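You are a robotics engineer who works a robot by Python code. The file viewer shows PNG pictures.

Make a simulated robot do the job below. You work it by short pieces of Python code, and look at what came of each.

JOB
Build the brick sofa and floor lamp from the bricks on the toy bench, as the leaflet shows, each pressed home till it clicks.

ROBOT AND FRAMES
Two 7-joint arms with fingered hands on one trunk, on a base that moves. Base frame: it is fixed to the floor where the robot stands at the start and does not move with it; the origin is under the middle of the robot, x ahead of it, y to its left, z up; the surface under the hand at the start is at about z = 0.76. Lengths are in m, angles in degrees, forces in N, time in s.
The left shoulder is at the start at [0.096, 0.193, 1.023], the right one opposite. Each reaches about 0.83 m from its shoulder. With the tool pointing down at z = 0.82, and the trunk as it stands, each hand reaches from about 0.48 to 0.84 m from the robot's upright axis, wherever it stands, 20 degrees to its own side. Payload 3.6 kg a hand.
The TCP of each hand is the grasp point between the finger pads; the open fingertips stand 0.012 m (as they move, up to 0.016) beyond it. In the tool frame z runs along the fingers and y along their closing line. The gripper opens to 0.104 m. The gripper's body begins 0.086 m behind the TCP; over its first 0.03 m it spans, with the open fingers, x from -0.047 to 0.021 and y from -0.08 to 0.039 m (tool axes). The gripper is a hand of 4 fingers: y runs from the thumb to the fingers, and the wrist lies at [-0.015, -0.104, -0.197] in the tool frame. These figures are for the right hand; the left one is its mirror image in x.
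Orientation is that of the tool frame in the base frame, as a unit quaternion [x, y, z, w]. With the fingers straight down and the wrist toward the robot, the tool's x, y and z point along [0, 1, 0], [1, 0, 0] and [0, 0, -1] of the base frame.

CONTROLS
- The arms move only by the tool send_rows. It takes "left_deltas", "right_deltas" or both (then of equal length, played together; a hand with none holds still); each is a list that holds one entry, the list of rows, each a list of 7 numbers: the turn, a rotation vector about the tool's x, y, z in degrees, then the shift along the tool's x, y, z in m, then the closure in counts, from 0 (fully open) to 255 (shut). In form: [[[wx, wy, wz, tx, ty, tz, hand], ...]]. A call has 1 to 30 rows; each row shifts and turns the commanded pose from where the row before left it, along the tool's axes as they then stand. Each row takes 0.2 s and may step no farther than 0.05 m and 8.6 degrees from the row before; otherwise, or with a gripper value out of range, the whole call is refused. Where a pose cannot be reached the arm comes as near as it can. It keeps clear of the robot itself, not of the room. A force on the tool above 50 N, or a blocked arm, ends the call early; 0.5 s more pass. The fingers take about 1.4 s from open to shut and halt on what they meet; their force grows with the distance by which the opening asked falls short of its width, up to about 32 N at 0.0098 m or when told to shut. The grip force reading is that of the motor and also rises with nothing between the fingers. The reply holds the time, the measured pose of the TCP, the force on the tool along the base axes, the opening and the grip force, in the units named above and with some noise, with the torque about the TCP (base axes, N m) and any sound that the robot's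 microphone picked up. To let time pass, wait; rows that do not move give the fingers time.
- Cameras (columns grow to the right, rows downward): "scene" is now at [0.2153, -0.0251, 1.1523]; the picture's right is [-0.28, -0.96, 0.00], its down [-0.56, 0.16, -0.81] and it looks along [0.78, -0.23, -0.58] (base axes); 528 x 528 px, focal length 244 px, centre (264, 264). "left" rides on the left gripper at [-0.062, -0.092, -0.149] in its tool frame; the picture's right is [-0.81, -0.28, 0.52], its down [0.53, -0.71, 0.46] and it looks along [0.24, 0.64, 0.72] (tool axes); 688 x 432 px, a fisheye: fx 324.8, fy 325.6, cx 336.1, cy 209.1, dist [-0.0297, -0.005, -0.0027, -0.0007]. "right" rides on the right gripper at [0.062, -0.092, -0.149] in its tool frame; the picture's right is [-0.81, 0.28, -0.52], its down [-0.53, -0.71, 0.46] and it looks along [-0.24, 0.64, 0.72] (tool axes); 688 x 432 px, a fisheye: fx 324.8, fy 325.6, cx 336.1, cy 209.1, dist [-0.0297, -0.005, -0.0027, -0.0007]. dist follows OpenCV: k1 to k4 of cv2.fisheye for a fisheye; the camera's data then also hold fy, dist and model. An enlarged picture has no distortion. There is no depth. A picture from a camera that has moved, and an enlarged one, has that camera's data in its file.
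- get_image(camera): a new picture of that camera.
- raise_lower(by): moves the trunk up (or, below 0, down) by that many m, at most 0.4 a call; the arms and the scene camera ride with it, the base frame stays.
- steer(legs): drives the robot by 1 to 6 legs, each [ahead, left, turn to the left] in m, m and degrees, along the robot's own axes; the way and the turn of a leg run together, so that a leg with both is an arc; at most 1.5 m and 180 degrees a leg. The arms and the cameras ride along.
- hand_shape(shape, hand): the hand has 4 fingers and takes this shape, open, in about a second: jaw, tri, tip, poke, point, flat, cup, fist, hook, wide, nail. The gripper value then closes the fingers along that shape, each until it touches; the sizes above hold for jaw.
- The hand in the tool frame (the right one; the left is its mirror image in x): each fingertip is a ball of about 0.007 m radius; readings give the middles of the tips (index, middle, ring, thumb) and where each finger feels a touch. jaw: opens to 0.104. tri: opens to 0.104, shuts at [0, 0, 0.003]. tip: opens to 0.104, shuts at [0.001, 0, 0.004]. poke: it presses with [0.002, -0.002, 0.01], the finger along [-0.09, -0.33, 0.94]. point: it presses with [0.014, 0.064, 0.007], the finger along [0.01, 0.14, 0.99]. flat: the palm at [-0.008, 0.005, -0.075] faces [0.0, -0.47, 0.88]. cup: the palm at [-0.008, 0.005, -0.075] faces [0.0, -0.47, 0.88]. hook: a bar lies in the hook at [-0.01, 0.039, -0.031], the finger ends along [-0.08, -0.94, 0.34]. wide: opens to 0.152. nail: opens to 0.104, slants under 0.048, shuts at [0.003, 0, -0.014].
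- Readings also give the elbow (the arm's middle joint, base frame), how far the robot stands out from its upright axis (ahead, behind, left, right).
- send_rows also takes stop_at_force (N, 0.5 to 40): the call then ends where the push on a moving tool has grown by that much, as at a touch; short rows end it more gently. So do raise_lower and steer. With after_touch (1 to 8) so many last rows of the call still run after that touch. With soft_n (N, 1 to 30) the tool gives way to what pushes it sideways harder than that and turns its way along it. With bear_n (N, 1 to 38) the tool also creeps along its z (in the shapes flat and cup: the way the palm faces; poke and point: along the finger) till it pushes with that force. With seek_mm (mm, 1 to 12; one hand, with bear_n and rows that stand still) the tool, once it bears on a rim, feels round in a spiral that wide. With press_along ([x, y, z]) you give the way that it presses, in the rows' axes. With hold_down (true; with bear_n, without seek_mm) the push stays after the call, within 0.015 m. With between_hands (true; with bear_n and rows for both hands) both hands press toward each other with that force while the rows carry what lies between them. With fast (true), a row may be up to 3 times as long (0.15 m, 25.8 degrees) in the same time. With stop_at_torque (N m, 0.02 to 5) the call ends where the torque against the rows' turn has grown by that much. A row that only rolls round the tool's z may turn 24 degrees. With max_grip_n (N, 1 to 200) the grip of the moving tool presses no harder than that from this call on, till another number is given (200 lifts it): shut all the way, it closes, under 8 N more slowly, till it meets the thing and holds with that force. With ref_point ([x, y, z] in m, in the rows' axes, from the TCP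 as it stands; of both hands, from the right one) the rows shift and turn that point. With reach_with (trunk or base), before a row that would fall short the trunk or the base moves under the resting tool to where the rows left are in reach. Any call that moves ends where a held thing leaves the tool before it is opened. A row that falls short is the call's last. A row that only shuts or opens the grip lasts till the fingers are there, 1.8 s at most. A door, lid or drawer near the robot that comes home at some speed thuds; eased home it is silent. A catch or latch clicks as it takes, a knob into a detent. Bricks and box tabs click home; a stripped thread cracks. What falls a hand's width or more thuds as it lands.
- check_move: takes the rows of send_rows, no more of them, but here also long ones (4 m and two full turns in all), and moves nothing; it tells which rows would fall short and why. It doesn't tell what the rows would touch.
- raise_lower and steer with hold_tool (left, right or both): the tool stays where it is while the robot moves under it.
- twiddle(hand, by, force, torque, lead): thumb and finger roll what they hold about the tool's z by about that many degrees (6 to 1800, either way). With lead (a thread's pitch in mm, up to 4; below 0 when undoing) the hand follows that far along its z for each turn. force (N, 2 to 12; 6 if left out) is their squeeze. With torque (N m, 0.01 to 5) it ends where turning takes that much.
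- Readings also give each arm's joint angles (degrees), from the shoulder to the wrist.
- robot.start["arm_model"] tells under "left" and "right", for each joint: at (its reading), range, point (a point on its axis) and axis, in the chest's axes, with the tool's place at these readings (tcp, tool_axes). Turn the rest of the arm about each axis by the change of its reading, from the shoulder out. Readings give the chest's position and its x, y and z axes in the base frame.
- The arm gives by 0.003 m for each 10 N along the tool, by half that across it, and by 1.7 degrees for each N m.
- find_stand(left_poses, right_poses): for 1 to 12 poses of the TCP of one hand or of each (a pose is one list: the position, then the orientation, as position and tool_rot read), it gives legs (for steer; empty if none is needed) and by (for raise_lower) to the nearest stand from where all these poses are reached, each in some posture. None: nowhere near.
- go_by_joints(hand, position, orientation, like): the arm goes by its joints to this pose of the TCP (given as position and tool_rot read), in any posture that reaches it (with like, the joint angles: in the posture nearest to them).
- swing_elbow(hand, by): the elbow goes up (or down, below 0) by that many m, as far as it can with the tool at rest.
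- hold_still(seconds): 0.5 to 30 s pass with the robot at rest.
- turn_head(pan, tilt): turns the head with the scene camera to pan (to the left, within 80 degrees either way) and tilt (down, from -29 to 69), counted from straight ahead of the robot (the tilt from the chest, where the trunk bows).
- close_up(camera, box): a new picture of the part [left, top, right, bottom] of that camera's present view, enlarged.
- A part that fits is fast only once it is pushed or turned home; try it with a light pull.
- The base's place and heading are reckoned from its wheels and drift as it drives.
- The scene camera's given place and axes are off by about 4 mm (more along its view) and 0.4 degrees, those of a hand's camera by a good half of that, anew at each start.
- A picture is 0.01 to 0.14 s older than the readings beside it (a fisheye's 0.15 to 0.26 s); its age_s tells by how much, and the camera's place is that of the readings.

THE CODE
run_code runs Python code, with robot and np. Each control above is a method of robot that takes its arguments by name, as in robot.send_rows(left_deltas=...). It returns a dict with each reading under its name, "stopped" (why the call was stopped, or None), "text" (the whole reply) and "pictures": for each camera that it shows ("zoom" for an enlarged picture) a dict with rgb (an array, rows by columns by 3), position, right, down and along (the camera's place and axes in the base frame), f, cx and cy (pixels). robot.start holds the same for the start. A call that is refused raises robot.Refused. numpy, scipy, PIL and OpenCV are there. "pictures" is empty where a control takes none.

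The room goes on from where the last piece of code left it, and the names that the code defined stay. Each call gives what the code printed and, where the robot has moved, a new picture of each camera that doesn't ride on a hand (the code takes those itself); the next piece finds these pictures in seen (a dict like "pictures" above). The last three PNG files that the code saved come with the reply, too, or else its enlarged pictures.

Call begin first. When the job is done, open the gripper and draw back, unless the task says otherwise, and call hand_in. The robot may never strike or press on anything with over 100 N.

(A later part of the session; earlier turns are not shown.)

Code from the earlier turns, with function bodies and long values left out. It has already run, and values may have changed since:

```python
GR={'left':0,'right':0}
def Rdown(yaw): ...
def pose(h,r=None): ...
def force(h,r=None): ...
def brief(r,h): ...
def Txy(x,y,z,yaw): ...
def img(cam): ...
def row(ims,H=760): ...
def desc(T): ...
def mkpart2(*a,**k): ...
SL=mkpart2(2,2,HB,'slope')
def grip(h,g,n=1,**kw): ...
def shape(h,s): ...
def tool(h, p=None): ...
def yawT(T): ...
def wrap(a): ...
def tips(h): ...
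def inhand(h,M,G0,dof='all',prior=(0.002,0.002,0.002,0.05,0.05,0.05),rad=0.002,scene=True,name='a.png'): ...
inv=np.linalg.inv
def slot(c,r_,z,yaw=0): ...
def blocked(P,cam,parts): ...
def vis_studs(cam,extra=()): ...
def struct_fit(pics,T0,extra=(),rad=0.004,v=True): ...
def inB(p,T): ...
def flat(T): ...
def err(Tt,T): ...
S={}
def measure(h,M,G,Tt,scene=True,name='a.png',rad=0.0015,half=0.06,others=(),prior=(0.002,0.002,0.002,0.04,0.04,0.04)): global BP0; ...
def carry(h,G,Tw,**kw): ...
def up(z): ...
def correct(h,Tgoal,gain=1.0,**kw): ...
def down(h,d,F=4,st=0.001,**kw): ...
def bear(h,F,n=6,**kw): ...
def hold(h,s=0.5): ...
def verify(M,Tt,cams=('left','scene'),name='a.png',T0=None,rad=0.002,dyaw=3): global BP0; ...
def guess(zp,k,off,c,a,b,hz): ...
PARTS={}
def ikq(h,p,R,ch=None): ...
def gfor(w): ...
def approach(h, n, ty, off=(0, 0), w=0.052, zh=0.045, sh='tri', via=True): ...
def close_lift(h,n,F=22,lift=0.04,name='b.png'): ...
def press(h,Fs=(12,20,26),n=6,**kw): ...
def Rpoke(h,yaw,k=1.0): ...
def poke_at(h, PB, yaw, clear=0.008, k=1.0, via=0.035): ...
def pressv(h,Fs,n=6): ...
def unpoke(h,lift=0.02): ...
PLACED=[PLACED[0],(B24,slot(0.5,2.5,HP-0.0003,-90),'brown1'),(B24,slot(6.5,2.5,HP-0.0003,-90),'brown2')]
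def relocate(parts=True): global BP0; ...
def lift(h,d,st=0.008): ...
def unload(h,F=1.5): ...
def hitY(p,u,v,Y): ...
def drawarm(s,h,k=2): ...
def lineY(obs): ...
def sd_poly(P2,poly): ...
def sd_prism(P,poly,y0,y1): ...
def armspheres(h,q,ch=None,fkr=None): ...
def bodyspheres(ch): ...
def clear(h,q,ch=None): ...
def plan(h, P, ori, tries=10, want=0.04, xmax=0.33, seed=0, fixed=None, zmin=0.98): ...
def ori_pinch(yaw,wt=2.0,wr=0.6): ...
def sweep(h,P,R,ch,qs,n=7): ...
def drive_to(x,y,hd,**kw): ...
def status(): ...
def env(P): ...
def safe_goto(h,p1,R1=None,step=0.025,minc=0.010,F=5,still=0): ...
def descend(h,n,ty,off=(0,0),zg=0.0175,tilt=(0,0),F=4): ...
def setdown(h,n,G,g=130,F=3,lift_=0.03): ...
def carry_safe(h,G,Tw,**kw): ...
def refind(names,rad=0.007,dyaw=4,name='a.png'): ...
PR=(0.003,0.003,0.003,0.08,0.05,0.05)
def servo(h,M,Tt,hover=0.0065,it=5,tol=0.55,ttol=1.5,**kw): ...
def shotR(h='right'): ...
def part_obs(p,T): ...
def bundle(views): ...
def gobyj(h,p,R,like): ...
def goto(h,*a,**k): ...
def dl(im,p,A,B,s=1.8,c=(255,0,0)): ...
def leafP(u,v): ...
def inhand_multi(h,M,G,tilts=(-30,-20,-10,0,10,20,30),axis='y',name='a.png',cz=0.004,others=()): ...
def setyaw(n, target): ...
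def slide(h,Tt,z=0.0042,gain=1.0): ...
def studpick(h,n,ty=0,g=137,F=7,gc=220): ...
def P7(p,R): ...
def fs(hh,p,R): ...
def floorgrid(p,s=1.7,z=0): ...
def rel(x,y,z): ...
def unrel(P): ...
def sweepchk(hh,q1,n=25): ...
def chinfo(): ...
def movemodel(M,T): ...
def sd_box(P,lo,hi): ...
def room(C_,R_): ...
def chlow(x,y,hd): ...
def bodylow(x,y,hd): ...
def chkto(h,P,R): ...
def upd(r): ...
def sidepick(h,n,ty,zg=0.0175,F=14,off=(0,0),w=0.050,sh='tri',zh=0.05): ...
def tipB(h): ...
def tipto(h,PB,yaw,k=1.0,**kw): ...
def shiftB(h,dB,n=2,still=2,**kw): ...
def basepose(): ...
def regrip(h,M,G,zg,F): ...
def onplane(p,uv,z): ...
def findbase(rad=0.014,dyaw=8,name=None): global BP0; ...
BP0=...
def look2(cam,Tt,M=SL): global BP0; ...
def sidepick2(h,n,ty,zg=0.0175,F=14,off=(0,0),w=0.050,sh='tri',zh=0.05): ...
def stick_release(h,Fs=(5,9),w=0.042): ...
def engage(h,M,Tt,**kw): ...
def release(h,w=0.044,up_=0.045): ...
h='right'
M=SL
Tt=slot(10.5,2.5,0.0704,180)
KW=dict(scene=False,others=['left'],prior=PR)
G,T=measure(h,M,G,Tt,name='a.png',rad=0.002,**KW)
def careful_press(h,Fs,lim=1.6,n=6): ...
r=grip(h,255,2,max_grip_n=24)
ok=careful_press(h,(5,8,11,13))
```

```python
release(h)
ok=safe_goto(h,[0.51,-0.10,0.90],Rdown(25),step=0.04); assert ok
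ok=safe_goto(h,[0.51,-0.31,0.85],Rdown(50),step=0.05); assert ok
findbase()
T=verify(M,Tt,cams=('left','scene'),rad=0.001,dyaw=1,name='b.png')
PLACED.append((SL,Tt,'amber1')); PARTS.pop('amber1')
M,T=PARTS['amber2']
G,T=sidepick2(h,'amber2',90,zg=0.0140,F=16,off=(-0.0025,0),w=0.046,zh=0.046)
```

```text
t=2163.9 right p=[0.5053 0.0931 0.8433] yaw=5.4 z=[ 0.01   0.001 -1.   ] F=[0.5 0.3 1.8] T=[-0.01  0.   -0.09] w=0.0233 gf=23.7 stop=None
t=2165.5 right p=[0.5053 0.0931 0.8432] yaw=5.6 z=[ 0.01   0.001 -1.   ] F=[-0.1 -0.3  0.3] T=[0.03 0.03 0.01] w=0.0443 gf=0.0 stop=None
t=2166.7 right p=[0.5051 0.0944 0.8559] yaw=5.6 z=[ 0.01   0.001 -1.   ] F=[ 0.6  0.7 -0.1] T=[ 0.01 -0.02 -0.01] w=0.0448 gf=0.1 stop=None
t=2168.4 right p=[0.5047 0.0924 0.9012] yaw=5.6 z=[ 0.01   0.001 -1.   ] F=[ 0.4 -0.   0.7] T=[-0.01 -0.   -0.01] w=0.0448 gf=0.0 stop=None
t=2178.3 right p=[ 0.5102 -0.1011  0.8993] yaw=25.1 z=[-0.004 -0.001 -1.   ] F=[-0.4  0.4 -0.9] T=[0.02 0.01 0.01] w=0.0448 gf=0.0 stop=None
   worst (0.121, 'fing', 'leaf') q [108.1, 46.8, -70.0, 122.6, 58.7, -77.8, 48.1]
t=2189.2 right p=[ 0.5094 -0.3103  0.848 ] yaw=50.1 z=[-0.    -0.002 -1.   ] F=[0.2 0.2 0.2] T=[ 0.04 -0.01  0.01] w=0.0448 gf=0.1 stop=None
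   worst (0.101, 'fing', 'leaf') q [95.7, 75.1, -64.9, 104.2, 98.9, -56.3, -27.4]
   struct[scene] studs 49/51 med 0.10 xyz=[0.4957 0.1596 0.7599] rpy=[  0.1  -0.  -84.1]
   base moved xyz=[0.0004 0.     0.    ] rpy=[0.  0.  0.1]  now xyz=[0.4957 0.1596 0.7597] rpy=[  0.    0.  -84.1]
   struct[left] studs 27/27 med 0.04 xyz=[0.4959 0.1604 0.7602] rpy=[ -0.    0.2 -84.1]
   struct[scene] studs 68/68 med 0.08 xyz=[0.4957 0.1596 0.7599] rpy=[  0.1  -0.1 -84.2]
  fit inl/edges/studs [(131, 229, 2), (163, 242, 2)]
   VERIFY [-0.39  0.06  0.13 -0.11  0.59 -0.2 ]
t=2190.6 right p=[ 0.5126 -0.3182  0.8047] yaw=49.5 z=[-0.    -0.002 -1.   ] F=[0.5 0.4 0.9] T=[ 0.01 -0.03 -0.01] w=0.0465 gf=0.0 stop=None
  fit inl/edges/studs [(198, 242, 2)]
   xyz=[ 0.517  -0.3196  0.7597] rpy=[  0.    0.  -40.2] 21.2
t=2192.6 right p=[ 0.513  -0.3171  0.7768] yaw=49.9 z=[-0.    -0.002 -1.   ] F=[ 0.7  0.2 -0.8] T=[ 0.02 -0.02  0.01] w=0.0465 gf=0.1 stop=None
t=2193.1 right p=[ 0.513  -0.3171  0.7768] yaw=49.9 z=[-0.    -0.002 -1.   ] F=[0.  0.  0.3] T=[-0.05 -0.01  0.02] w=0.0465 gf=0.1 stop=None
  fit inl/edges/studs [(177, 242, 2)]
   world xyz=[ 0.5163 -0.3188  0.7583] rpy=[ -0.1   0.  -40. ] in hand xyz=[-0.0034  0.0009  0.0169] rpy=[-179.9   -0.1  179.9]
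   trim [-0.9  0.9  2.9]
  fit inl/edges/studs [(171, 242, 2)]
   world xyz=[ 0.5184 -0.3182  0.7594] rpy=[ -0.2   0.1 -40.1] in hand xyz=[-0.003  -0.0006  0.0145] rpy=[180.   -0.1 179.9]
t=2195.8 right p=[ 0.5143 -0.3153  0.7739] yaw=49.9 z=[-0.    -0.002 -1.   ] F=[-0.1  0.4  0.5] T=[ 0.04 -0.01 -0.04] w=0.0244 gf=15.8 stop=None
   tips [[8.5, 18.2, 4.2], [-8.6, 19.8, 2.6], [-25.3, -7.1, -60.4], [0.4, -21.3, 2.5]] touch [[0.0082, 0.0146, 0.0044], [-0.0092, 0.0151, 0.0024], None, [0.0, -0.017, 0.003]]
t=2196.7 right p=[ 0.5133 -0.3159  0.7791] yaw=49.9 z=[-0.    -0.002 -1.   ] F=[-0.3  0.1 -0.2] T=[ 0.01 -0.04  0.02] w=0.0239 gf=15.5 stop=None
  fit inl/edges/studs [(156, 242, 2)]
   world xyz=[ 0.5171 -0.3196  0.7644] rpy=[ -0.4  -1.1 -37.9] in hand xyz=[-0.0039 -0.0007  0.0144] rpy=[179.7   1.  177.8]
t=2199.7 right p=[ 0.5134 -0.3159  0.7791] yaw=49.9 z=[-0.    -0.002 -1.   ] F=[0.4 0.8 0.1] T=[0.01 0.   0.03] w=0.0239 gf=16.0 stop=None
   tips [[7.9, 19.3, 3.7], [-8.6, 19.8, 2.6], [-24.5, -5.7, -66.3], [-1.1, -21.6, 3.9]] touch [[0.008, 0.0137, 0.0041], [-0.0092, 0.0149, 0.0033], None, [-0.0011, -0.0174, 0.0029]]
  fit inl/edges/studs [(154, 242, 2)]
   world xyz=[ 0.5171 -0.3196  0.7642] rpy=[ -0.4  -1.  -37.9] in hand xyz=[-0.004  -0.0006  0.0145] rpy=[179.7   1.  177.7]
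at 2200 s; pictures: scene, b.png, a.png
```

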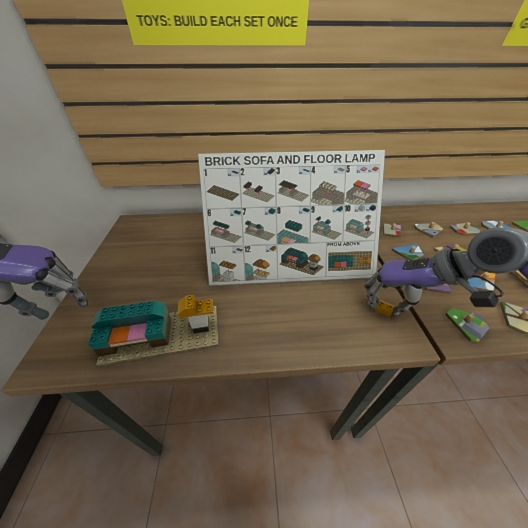

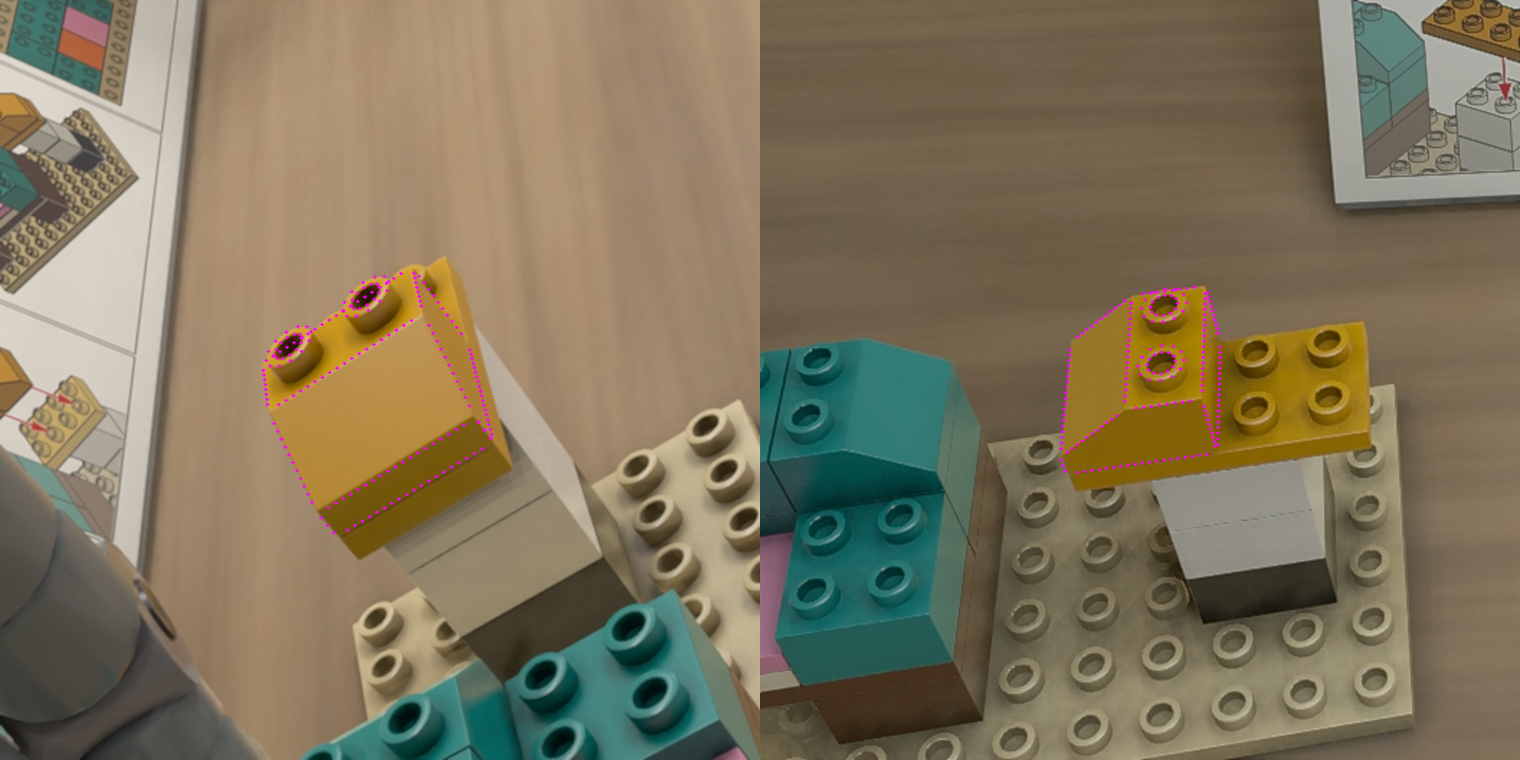

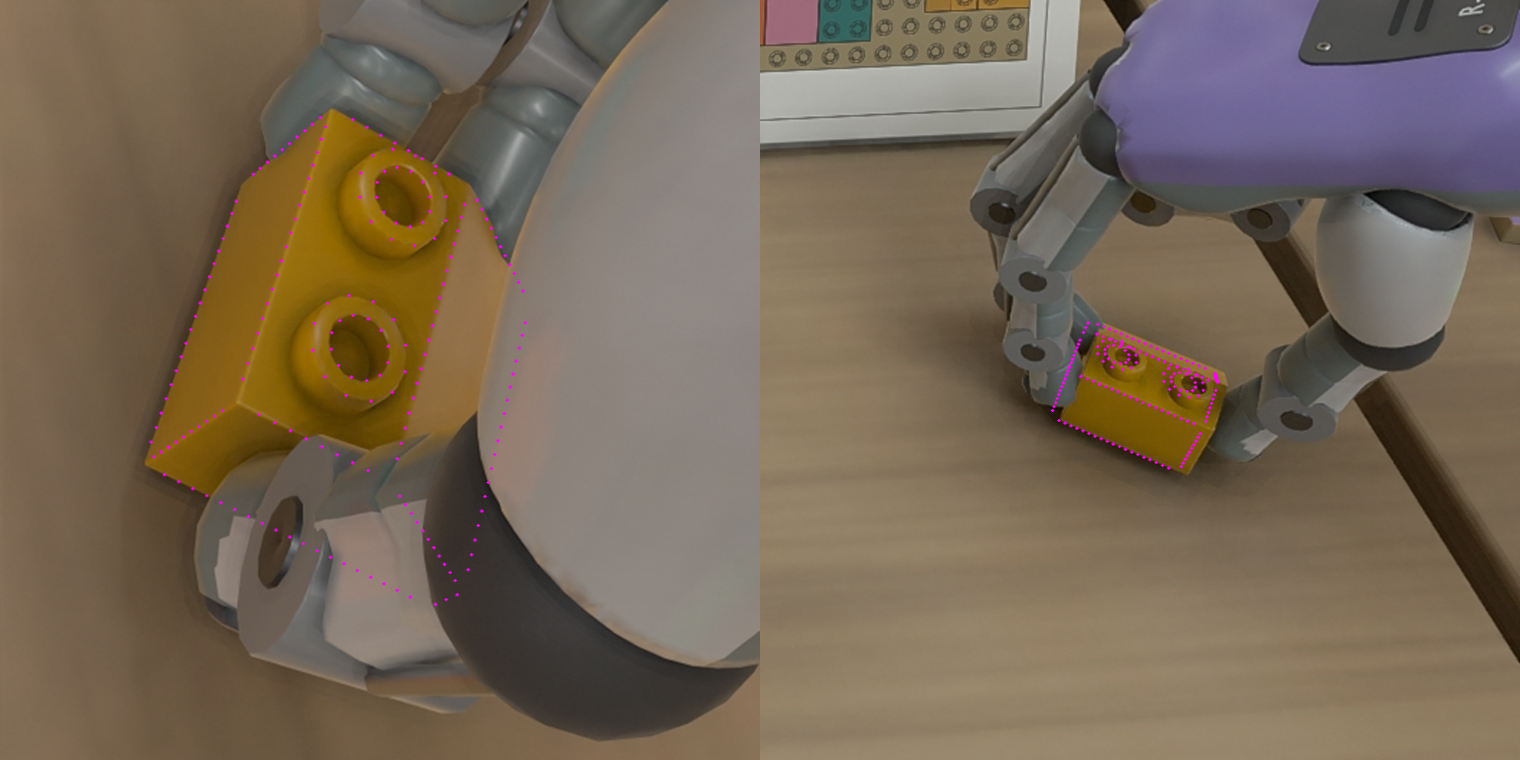

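```python
S['allow_loss']=True
z_=setdown(h,'amber2',G,g=gfor(0.046),F=2.5,lift_=0.028)
S['allow_loss']=False
G,T=sidepick2(h,'amber2',90,zg=0.0130,F=13,off=(0.0,0),w=0.046,zh=0.042)
```

```text
t=2202.0 right p=[ 0.5136 -0.3166  0.7732] yaw=49.9 z=[-0.    -0.002 -1.   ] F=[-0.1 -0.2  1.1] T=[-0.01 -0.   -0.01] w=0.0238 gf=15.8 stop=stopped in row 9 (right hand): the force on the tool changed by as much as was asked; the commanded pose now lies on the row's line, as far along as the tool got
   > stopped in row 9 (right hand): the force on the tool changed by as much as was asked; the commanded pose now lies on the row's line, as far along as the tool got
  fit inl/edges/studs [(151, 242, 2)]
   world xyz=[ 0.5172 -0.3188  0.7596] rpy=[ -0.3  -0.  -36.7] in hand xyz=[-0.0037 -0.0005  0.0145] rpy=[179.7  -0.  176.6]
t=2203.6 right p=[ 0.5135 -0.3168  0.7728] yaw=49.9 z=[-0.    -0.002 -1.   ] F=[-0.6 -1.   0.8] T=[0.04 0.01 0.  ] w=0.0458 gf=0.1 stop=None
t=2204.7 right p=[ 0.5128 -0.3159  0.7813] yaw=49.9 z=[-0.    -0.002 -1.   ] F=[-1.   1.3  0.5] T=[0.01 0.03 0.02] w=0.0455 gf=0.1 stop=None
t=2205.7 right p=[ 0.5133 -0.3158  0.8033] yaw=49.9 z=[-0.    -0.002 -1.   ] F=[0.4 0.1 0.5] T=[0.01 0.04 0.01] w=0.0455 gf=0.0 stop=None
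t=2206.2 right p=[ 0.5133 -0.3157  0.8032] yaw=49.9 z=[-0.    -0.002 -1.   ] F=[-0.6 -0.2 -0.6] T=[-0.   -0.01 -0.01] w=0.0455 gf=0.0 stop=None
  fit inl/edges/studs [(175, 242, 2)]
   xyz=[ 0.5174 -0.3197  0.7597] rpy=[  0.    0.  -36.1] 22.3
t=2207.1 right p=[ 0.5186 -0.3207  0.8005] yaw=54.1 z=[-0.    -0.002 -1.   ] F=[-0.5 -0.  -0.3] T=[-0.01 -0.04 -0.01] w=0.0455 gf=0.1 stop=None
  fit inl/edges/studs [(182, 242, 2)]
   xyz=[ 0.5166 -0.3202  0.7597] rpy=[  0.   0. -36.] 22.5
t=2208.9 right p=[ 0.5149 -0.3178  0.7732] yaw=54.1 z=[-0.    -0.002 -1.   ] F=[0.4 0.2 0.3] T=[0.01 0.   0.03] w=0.0455 gf=0.0 stop=None
t=2209.4 right p=[ 0.5147 -0.3176  0.7733] yaw=54.1 z=[-0.    -0.002 -1.   ] F=[ 0.4  0.5 -0.6] T=[-0.   -0.01  0.01] w=0.0455 gf=0.1 stop=None
  fit inl/edges/studs [(188, 242, 2)]
   world xyz=[ 0.5167 -0.3193  0.7589] rpy=[  0.1   0.  -35.9] in hand xyz=[-0.0011 -0.0001  0.015 ] rpy=[-179.9   -0.1 -180. ]
   trim [-1.1 -0.2  2. ]
  fit inl/edges/studs [(197, 242, 2)]
   world xyz=[ 0.5182 -0.319   0.7598] rpy=[ -0.1   0.  -35.9] in hand xyz=[ 0.0004 -0.0009  0.0131] rpy=[-179.9   -0.   180. ]
t=2211.6 right p=[ 0.5162 -0.3194  0.7717] yaw=54.1 z=[-0.    -0.002 -1.   ] F=[-1.4 -0.   0.3] T=[0.   0.   0.01] w=0.0265 gf=12.8 stop=None
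   tips [[9.7, 19.0, 3.9], [-8.7, 19.2, 3.2], [-24.7, -6.9, -57.6], [-0.6, -22.1, 2.7]] touch [[0.0083, 0.0152, 0.0049], [-0.0094, 0.0156, 0.0045], None, [0.0002, -0.0171, 0.0034]]
t=2212.6 right p=[ 0.5159 -0.3201  0.7787] yaw=54.1 z=[-0.    -0.002 -1.   ] F=[-0.2  0.2  0.5] T=[0.   0.02 0.02] w=0.0259 gf=13.0 stop=None
  fit inl/edges/studs [(183, 242, 2)]
   world xyz=[ 0.5162 -0.3193  0.766 ] rpy=[ -0.8   0.2 -35. ] in hand xyz=[ 0.0005 -0.0002  0.0124] rpy=[179.4  -0.3 179.1]
t=2215.6 right p=[ 0.516  -0.3201  0.7786] yaw=54.1 z=[-0.    -0.002 -1.   ] F=[-0.9 -0.7  0. ] T=[0.01 0.   0.  ] w=0.0259 gf=13.1 stop=None
   tips [[9.7, 19.0, 3.9], [-8.7, 19.2, 3.2], [-24.5, -4.8, -65.2], [-0.6, -22.1, 2.7]] touch [[0.0093, 0.0151, 0.0042], [-0.0093, 0.0152, 0.0034], None, [0.0002, -0.0174, 0.0018]]
  fit inl/edges/studs [(180, 242, 2)]
   world xyz=[ 0.5163 -0.3192  0.766 ] rpy=[ -0.8   0.2 -35. ] in hand xyz=[ 0.0005 -0.0002  0.0124] rpy=[179.3  -0.3 179.1]
at 2216 s; pictures: scene, a.png
```

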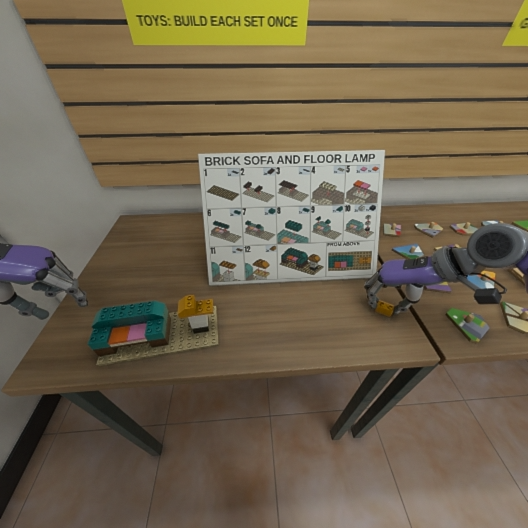

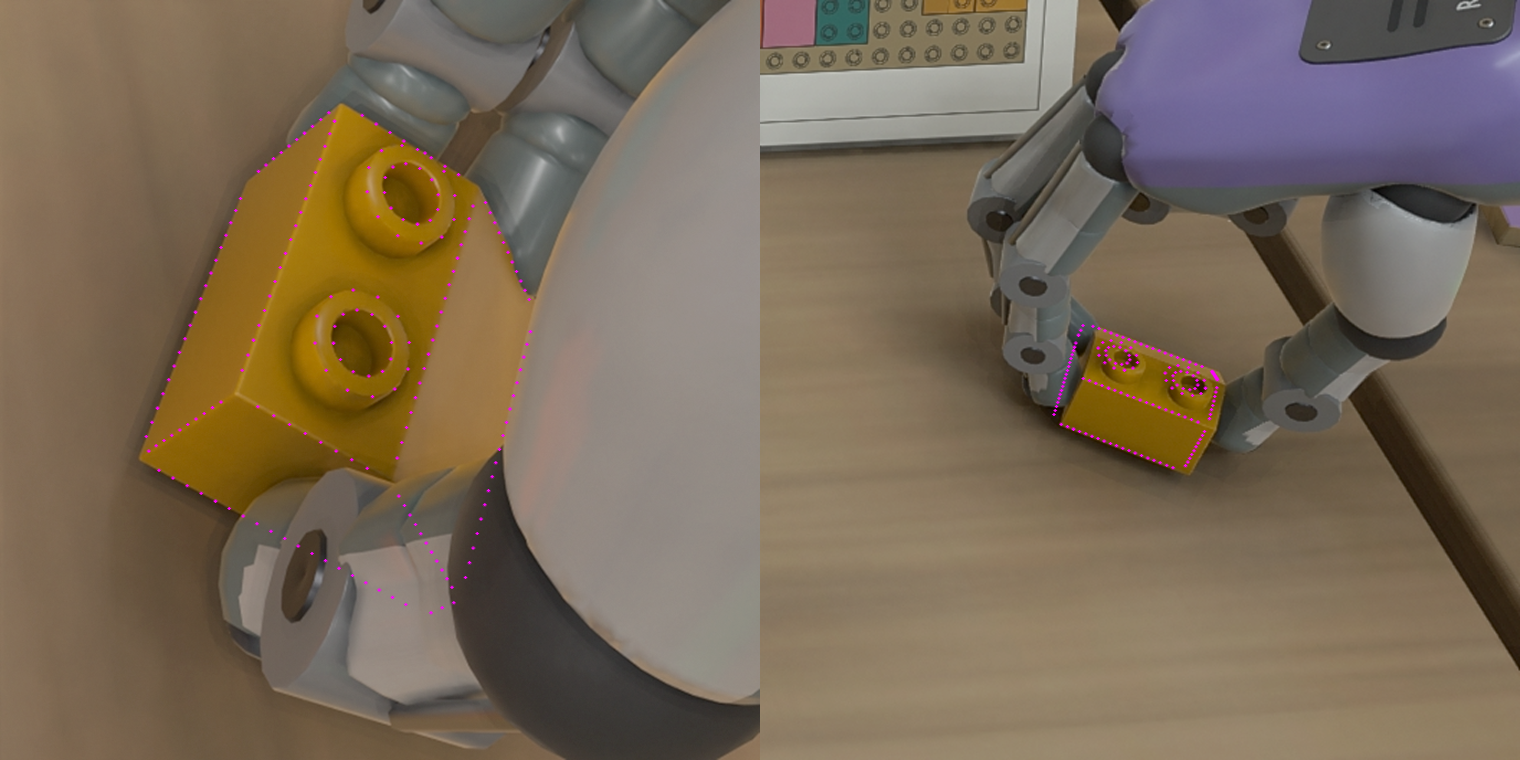

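```python
M=SL; Tt=slot(12.5,2.5,0.0704,0)
r=carry(h,G,Txy(0.52,-0.29,0.785,-40),step=0.008,ang=3,stop_at_force=4); assert not r['stopped']
r=carry(h,G,Txy(0.52,-0.17,0.795,-62),step=0.012,ang=3); assert not r['stopped']; tips(h)
r=carry(h,G,Txy(0.515,-0.06,0.82,-80),step=0.012,ang=3,still=2); assert not r['stopped']; tips(h)
G,T=inhand(h,M,G,rad=0.001,name=None)
r=carry(h,G,Txy(0.51,-0.01,0.852,-84),step=0.012,ang=3); assert not r['stopped']; tips(h)
r=carry(h,G,BP0@Txy(0.008,0,0.017,0)@Tt,step=0.008,ang=3,still=2,stop_at_force=3); assert not r['stopped']; print(r['right_joint angles']); tips(h)
KW=dict(scene=True,others=['left'],prior=PR)
G,T=measure(h,M,G,Tt,name='a.png',rad=0.002,**KW)
```

```text
t=2217.4 right p=[ 0.5212 -0.2878  0.7956] yaw=49.2 z=[ 0.008  0.011 -1.   ] F=[-0.5  0.5  0.2] T=[-0.   -0.01 -0.03] w=0.0259 gf=12.7 stop=None
t=2219.7 right p=[ 0.52   -0.1722  0.8076] yaw=27.0 z=[ 0.014  0.004 -1.   ] F=[-1.2 -1.2 -0.4] T=[0.02 0.05 0.  ] w=0.0259 gf=12.9 stop=None
   tips [[9.7, 19.0, 3.9], [-8.7, 19.2, 3.2], [-24.5, -4.8, -65.2], [-0.6, -22.1, 2.7]] touch [[0.009, 0.0146, 0.0034], [-0.0091, 0.015, 0.0035], None, [-0.0005, -0.0172, 0.003]]
t=2222.2 right p=[ 0.5139 -0.0593  0.8351] yaw=9.0 z=[ 0.022 -0.005 -1.   ] F=[ 0.5 -0.5 -0.9] T=[ 0.01 -0.02 -0.01] w=0.0258 gf=12.5 stop=None
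   tips [[9.7, 19.0, 3.9], [-8.7, 19.2, 3.2], [-25.3, -4.0, -65.7], [-0.6, -22.1, 2.7]] touch [[0.0088, 0.0146, 0.0034], [-0.0094, 0.0149, 0.0037], None, [-0.0001, -0.0175, 0.0034]]
  fit inl/edges/studs [(183, 242, 2)]
   world xyz=[ 0.5154 -0.0581  0.8205] rpy=[  1.   -0.5 -81.2] in hand xyz=[ 0.0007 -0.0001  0.0128] rpy=[ 179.8    0.  -179.9]
t=2223.7 right p=[ 0.5116 -0.0113  0.862 ] yaw=5.9 z=[-0.001 -0.002 -1.   ] F=[-0.  -0.2  0.1] T=[-0.02 -0.02  0.03] w=0.0253 gf=13.0 stop=None
   tips [[9.7, 19.0, 3.9], [-8.7, 19.2, 3.2], [-25.3, -4.0, -65.7], [-0.6, -22.1, 2.7]] touch [[0.009, 0.015, 0.0037], [-0.0093, 0.0148, 0.0043], None, [0.0, -0.0171, 0.0024]]
t=2226.9 right p=[0.5088 0.055  0.8608] yaw=6.0 z=[-0.001 -0.002 -1.   ] F=[-0.8 -0.8 -0.7] T=[-0.03 -0.   -0.01] w=0.0253 gf=13.2 stop=None
[103.1, 12.1, -74.5, 108.0, 36.5, -99.9, 76.1]
   tips [[9.7, 19.0, 3.9], [-8.7, 19.2, 3.2], [-25.3, -4.0, -65.7], [-0.6, -22.1, 2.7]] touch [[0.0097, 0.0148, 0.0045], [-0.0095, 0.0153, 0.0039], None, [0.0, -0.0171, 0.0031]]
   struct[right] studs 24/24 med 0.06 xyz=[0.4974 0.1592 0.7588] rpy=[ -0.   -0.3 -84.1]
   struct[scene] studs 52/52 med 0.08 xyz=[0.4958 0.1594 0.7599] rpy=[  0.   -0.1 -84.2]
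   struct[left] studs 33/33 med 0.05 xyz=[0.4961 0.1602 0.7601] rpy=[ -0.1   0.2 -84.1]
  fit inl/edges/studs [(178, 242, 2), (71, 197, 0), (144, 195, 0)]
   ERR mm/deg [ 9.54 -0.66 17.93 -0.14  0.22  0.95]  in hand xyz=[ 0.0006 -0.0003  0.0124] rpy=[180.   -0.1 179. ]
at 2227 s; pictures: scene, a.png
```

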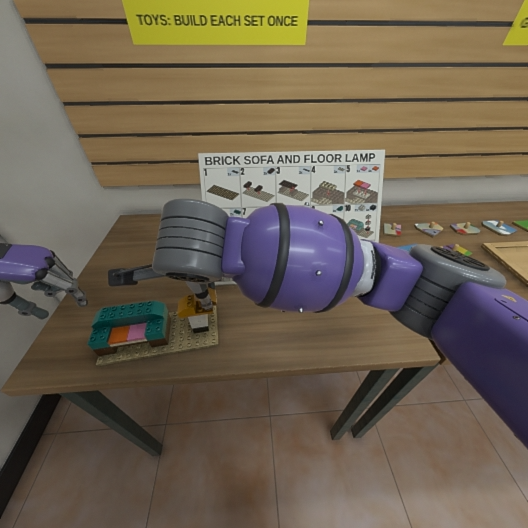

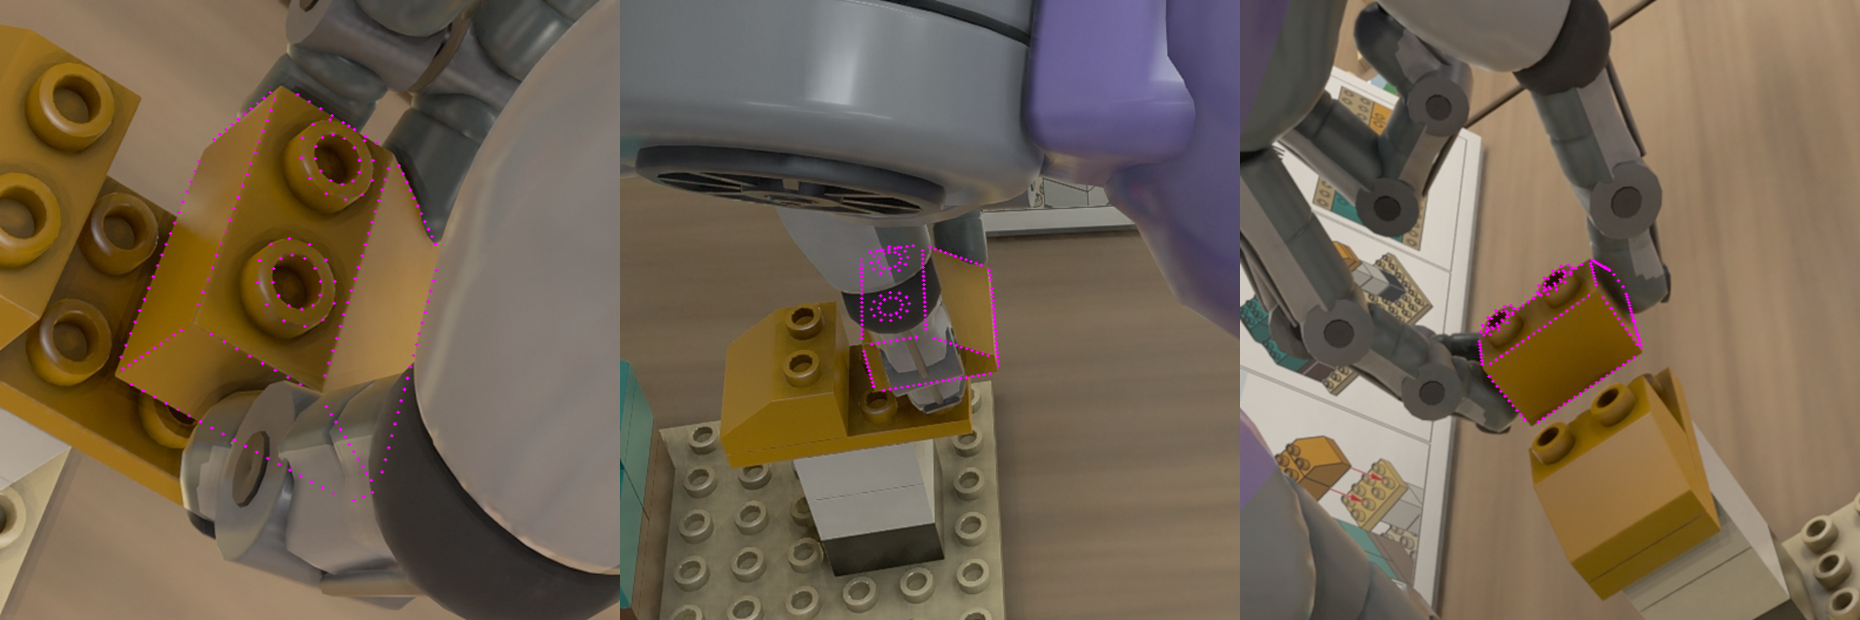

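```python
correct(h,Txy(0.003,0,0,0)@Tt@up(0.009),0.9); G,T=measure(h,M,S['G'],Tt,name=None,**KW)
ok=servo(h,M,Txy(0.0008,0,0,0)@Tt,hover=0.0075,name='b.png',tol=0.55,**KW); print(ok,err(Tt,S['T']).round(2)); tips(h)
if ok:
    r=slide(h,Txy(0.0001,0,0,0)@Tt,0.006); G,T=measure(h,M,S['G'],Tt,name=None,**KW)
    r=down(h,0.006,2.5,0.0007); tips(h)
    G,T=measure(h,M,S['G'],Tt,**KW)
```

```text
struct[right] studs 25/26 med 0.07 xyz=[0.4969 0.1608 0.7602] rpy=[  0.1  -0.3 -84.1]
   struct[scene] studs 53/53 med 0.08 xyz=[0.4958 0.1595 0.7599] rpy=[  0.   -0.1 -84.2]
   struct[left] studs 38/38 med 0.07 xyz=[0.4961 0.1601 0.7599] rpy=[ -0.1   0.2 -84.1]
  fit inl/edges/studs [(162, 242, 2), (83, 197, 0), (146, 195, 0)]
   ERR mm/deg [ 3.57 -0.5   9.64  0.01 -0.09  0.25]  in hand xyz=[ 0.0006 -0.0004  0.0122] rpy=[-179.8    0.2  179.3]
   struct[right] studs 24/25 med 0.09 xyz=[0.4953 0.1597 0.7599] rpy=[ -0.2  -0.2 -83.9]
   struct[scene] studs 53/53 med 0.08 xyz=[0.4958 0.1594 0.76  ] rpy=[  0.   -0.1 -84.2]
   struct[left] studs 38/38 med 0.07 xyz=[0.4961 0.1601 0.7599] rpy=[ -0.1   0.2 -84.1]
  fit inl/edges/studs [(150, 242, 2), (79, 197, 0), (115, 195, 0)]
   ERR mm/deg [ 0.6   1.27  7.78 -0.03  0.99  0.16]  in hand xyz=[ 0.0009 -0.0005  0.0123] rpy=[179.6  -0.9 178.8]
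   struct[right] studs 24/25 med 0.08 xyz=[0.4964 0.1611 0.7593] rpy=[ -0.   -0.3 -84. ]
   struct[scene] studs 53/53 med 0.09 xyz=[0.4957 0.1594 0.76  ] rpy=[  0.   -0.1 -84.2]
   struct[left] studs 39/39 med 0.07 xyz=[0.4961 0.1601 0.7599] rpy=[ -0.1   0.2 -84.1]
  fit inl/edges/studs [(130, 242, 2), (68, 197, 0), (141, 195, 0)]
   ERR mm/deg [ 0.42 -0.18  8.25  0.02 -0.96  0.1 ]  in hand xyz=[ 0.0004 -0.0004  0.0123] rpy=[179.9   0.6 179.1]
True [ 1.22 -0.18  8.25  0.02 -0.96  0.1 ]
   tips [[9.7, 19.0, 3.9], [-8.7, 19.2, 3.2], [-25.3, -4.0, -65.7], [-0.6, -22.1, 2.7]] touch [[0.01, 0.0158, 0.0039], [-0.0091, 0.0149, 0.0037], None, [0.0, -0.0167, 0.0034]]
   struct[right] studs 24/25 med 0.10 xyz=[0.4961 0.1612 0.7594] rpy=[  0.1  -0.3 -84.1]
   struct[scene] studs 54/54 med 0.08 xyz=[0.4957 0.1595 0.76  ] rpy=[  0.   -0.1 -84.2]
   struct[left] studs 41/41 med 0.08 xyz=[0.4961 0.1602 0.76  ] rpy=[ -0.1   0.1 -84.1]
  fit inl/edges/studs [(119, 242, 2), (60, 197, 0), (117, 195, 0)]
   ERR mm/deg [-0.09  0.32  5.75  0.03 -0.29  0.66]  in hand xyz=[ 0.0007 -0.0002  0.0126] rpy=[180.   -0.1 178.5]
t=2232.2 right p=[0.5075 0.0659 0.8458] yaw=5.0 z=[ 0.003 -0.011 -1.   ] F=[0.2 0.7 1.7] T=[0.03 0.01 0.  ] w=0.0253 gf=13.1 stop=stopped in row 8 (right hand): the force on the tool changed by as much as was asked; the commanded pose now lies on the row's line, as far along as the tool got
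   > stopped in row 8 (right hand): the force on the tool changed by as much as was asked; the commanded pose now lies on the row's line, as far along as the tool got
   tips [[9.7, 19.0, 3.9], [-8.7, 19.2, 3.2], [-25.3, -4.0, -65.7], [-0.6, -22.1, 2.7]] touch [[0.0099, 0.0145, 0.0047], [-0.0087, 0.0144, 0.0041], None, [0.0001, -0.0177, 0.0028]]
   struct[right] studs 23/24 med 0.09 xyz=[0.4968 0.1603 0.7602] rpy=[  0.   -0.2 -84.1]
   struct[scene] studs 52/52 med 0.09 xyz=[0.4957 0.1596 0.76  ] rpy=[  0.   -0.1 -84.1]
   struct[left] studs 41/41 med 0.07 xyz=[0.4961 0.1603 0.76  ] rpy=[ -0.1   0.2 -84.1]
  fit inl/edges/studs [(156, 242, 2), (66, 197, 0), (125, 195, 0)]
   ERR mm/deg [-0.21 -0.04  3.12 -0.12  0.31  0.17]  in hand xyz=[ 0.0007 -0.0005  0.0122] rpy=[179.8  -0.7 179. ]
at 2232 s; pictures: scene, b.png, a.png
```

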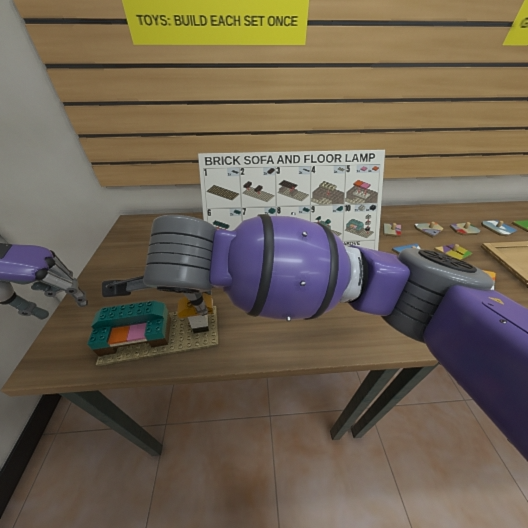

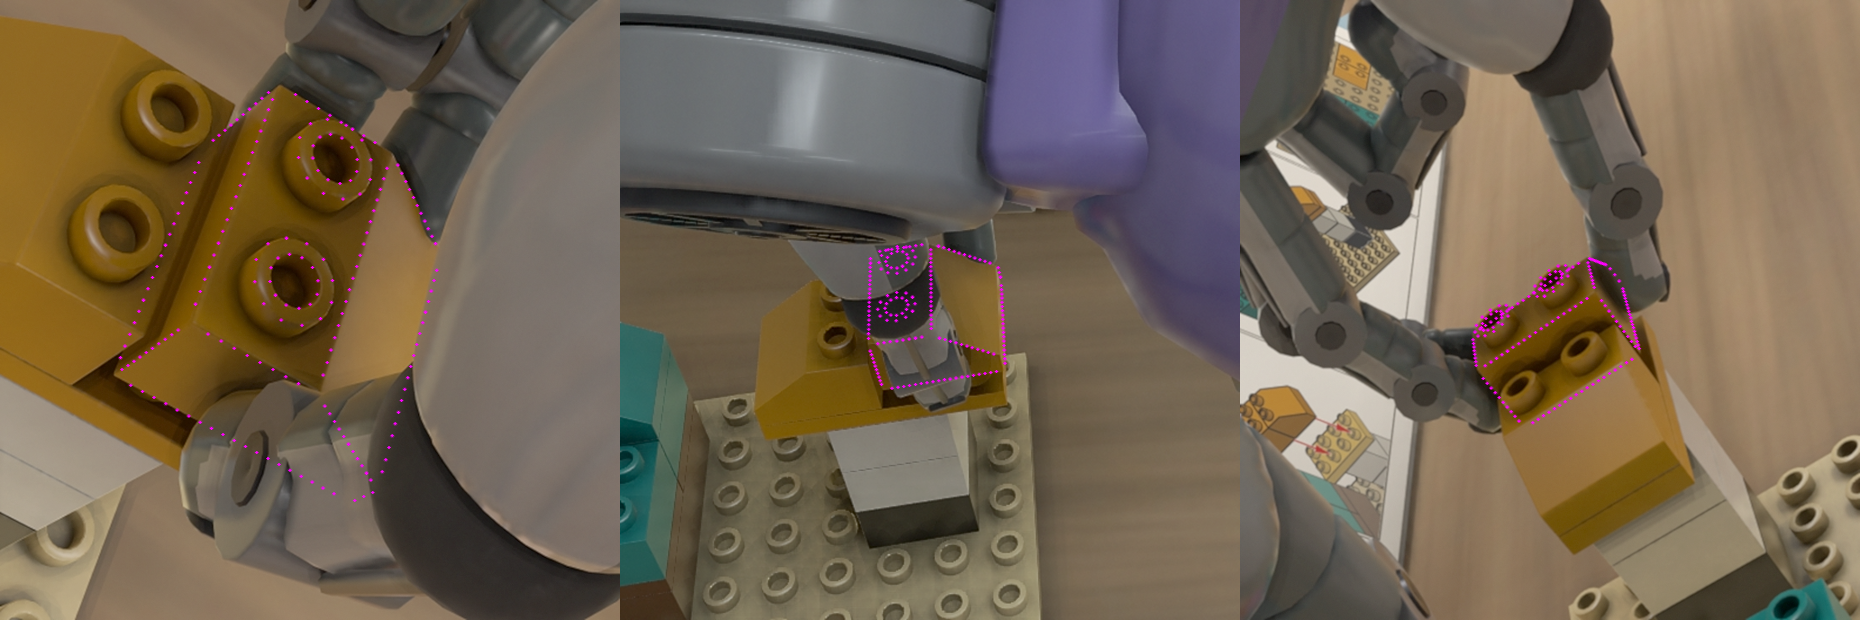

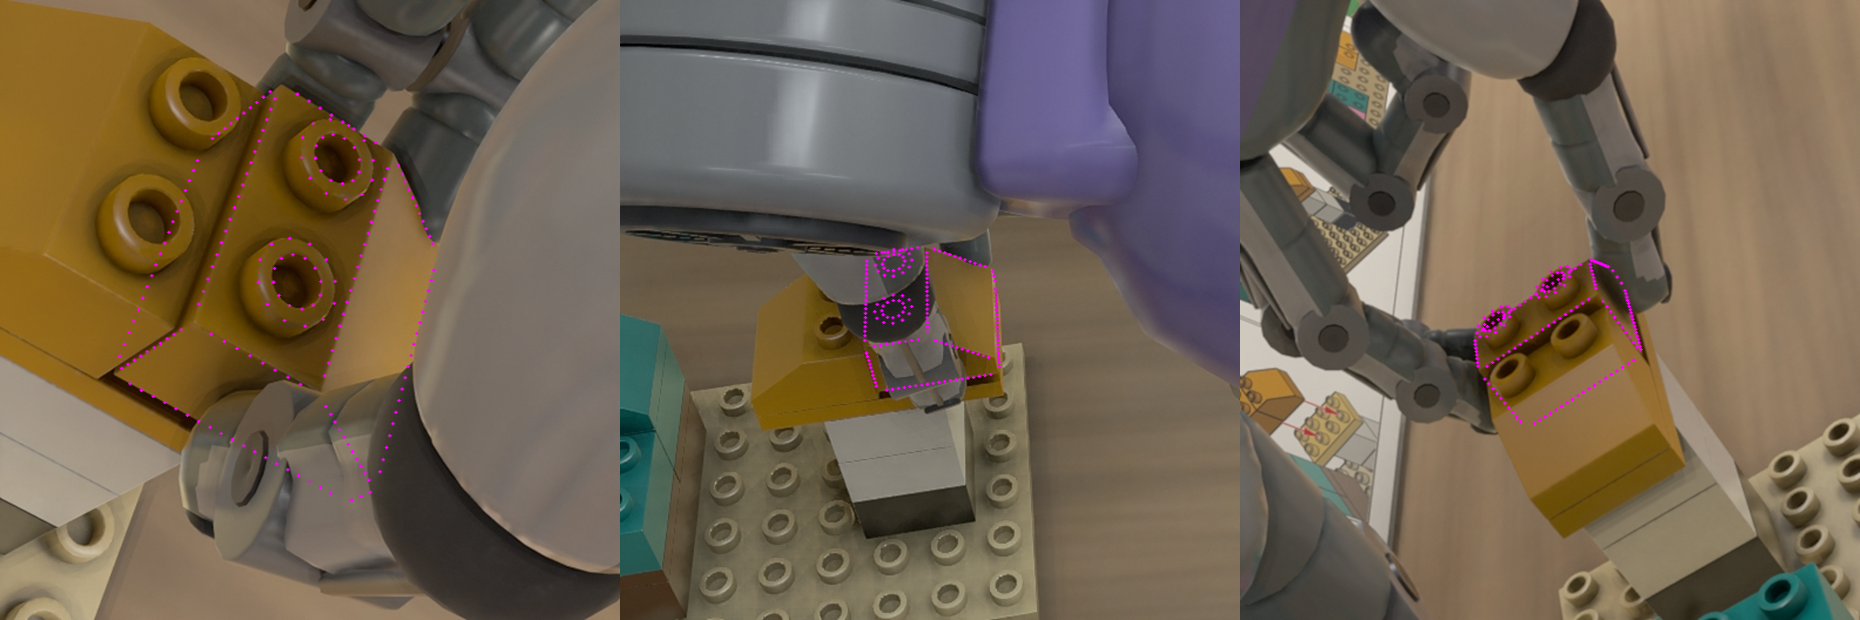

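```python
ok=careful_press(h,(4,6.5)); tips(h)
S['allow_loss']=True
unload(h); r=grip(h,gfor(0.040),3,max_grip_n=20); brief(r,h)
S['allow_loss']=False
shiftB(h,[-0.0035,0,0.0022]); hold(h)
T=verify(M,Tt,cams=('left','right'),T0=Tt@up(0.0027),rad=0.001,dyaw=1,name='b.png')
Tl=inv(BP0@T)@tool(h,img(h)); print('tool in part',desc(Tl))
```

```text
t=2233.5 right p=[0.5075 0.0659 0.8455] yaw=5.0 z=[ 0.004 -0.009 -1.   ] F=[ 0.1 -0.3  2.5] T=[-0.   -0.02 -0.01] w=0.0253 gf=13.2 stop=None
t=2234.0 right p=[0.5075 0.0659 0.8455] yaw=5.0 z=[ 0.004 -0.009 -1.   ] F=[ 0.6 -1.   3.6] T=[-0.   -0.01  0.  ] w=0.0253 gf=13.3 stop=None
t=2235.5 right p=[0.507  0.0656 0.8452] yaw=5.0 z=[ 0.006 -0.01  -1.   ] F=[-0.2 -0.9  6.3] T=[-0.    0.01  0.  ] w=0.0254 gf=13.3 stop=None
t=2236.0 right p=[0.507  0.0656 0.8452] yaw=5.0 z=[ 0.006 -0.01  -1.   ] F=[-0.8  0.1  6.6] T=[-0.   -0.02 -0.02] w=0.0254 gf=13.4 stop=None
   tips [[9.7, 19.0, 3.9], [-9.2, 19.5, 3.8], [-25.3, -4.0, -65.7], [-0.6, -22.1, 2.7]] touch [[0.0086, 0.0143, 0.0039], [-0.01, 0.0151, 0.0045], None, [0.0001, -0.0171, 0.0028]]
t=2237.2 right p=[0.507  0.0656 0.8455] yaw=5.2 z=[ 0.004 -0.014 -1.   ] F=[ 0.3 -0.4  2.3] T=[-0.07  0.01 -0.02] w=0.0254 gf=12.8 stop=None
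t=2238.8 right p=[0.5069 0.0655 0.8447] yaw=5.2 z=[ 0.004 -0.014 -1.   ] F=[ 0.4 -0.1  0.1] T=[-0.   -0.02 -0.04] w=0.0383 gf=0.2 stop=None
t=2240.2 right p=[0.5072 0.0693 0.8461] yaw=5.2 z=[ 0.004 -0.014 -1.   ] F=[ 0.3  0.  -0.2] T=[0.   0.01 0.03] w=0.0383 gf=0.0 stop=None
   struct[left] studs 22/22 med 0.07 xyz=[0.4961 0.1605 0.76  ] rpy=[ -0.1   0.1 -84.1]
   struct[right] studs 22/23 med 0.07 xyz=[0.4955 0.1595 0.7602] rpy=[ -0.   -0.3 -84. ]
  fit inl/edges/studs [(122, 195, 0), (144, 242, 1)]
   VERIFY [ 0.02 -0.09  2.96 -0.46 -0.66 -0.07]
tool in part xyz=[-0.0039  0.0016  0.0137] rpy=[179.4   0.1 179.2]
at 2240 s; pictures: scene, b.png
```

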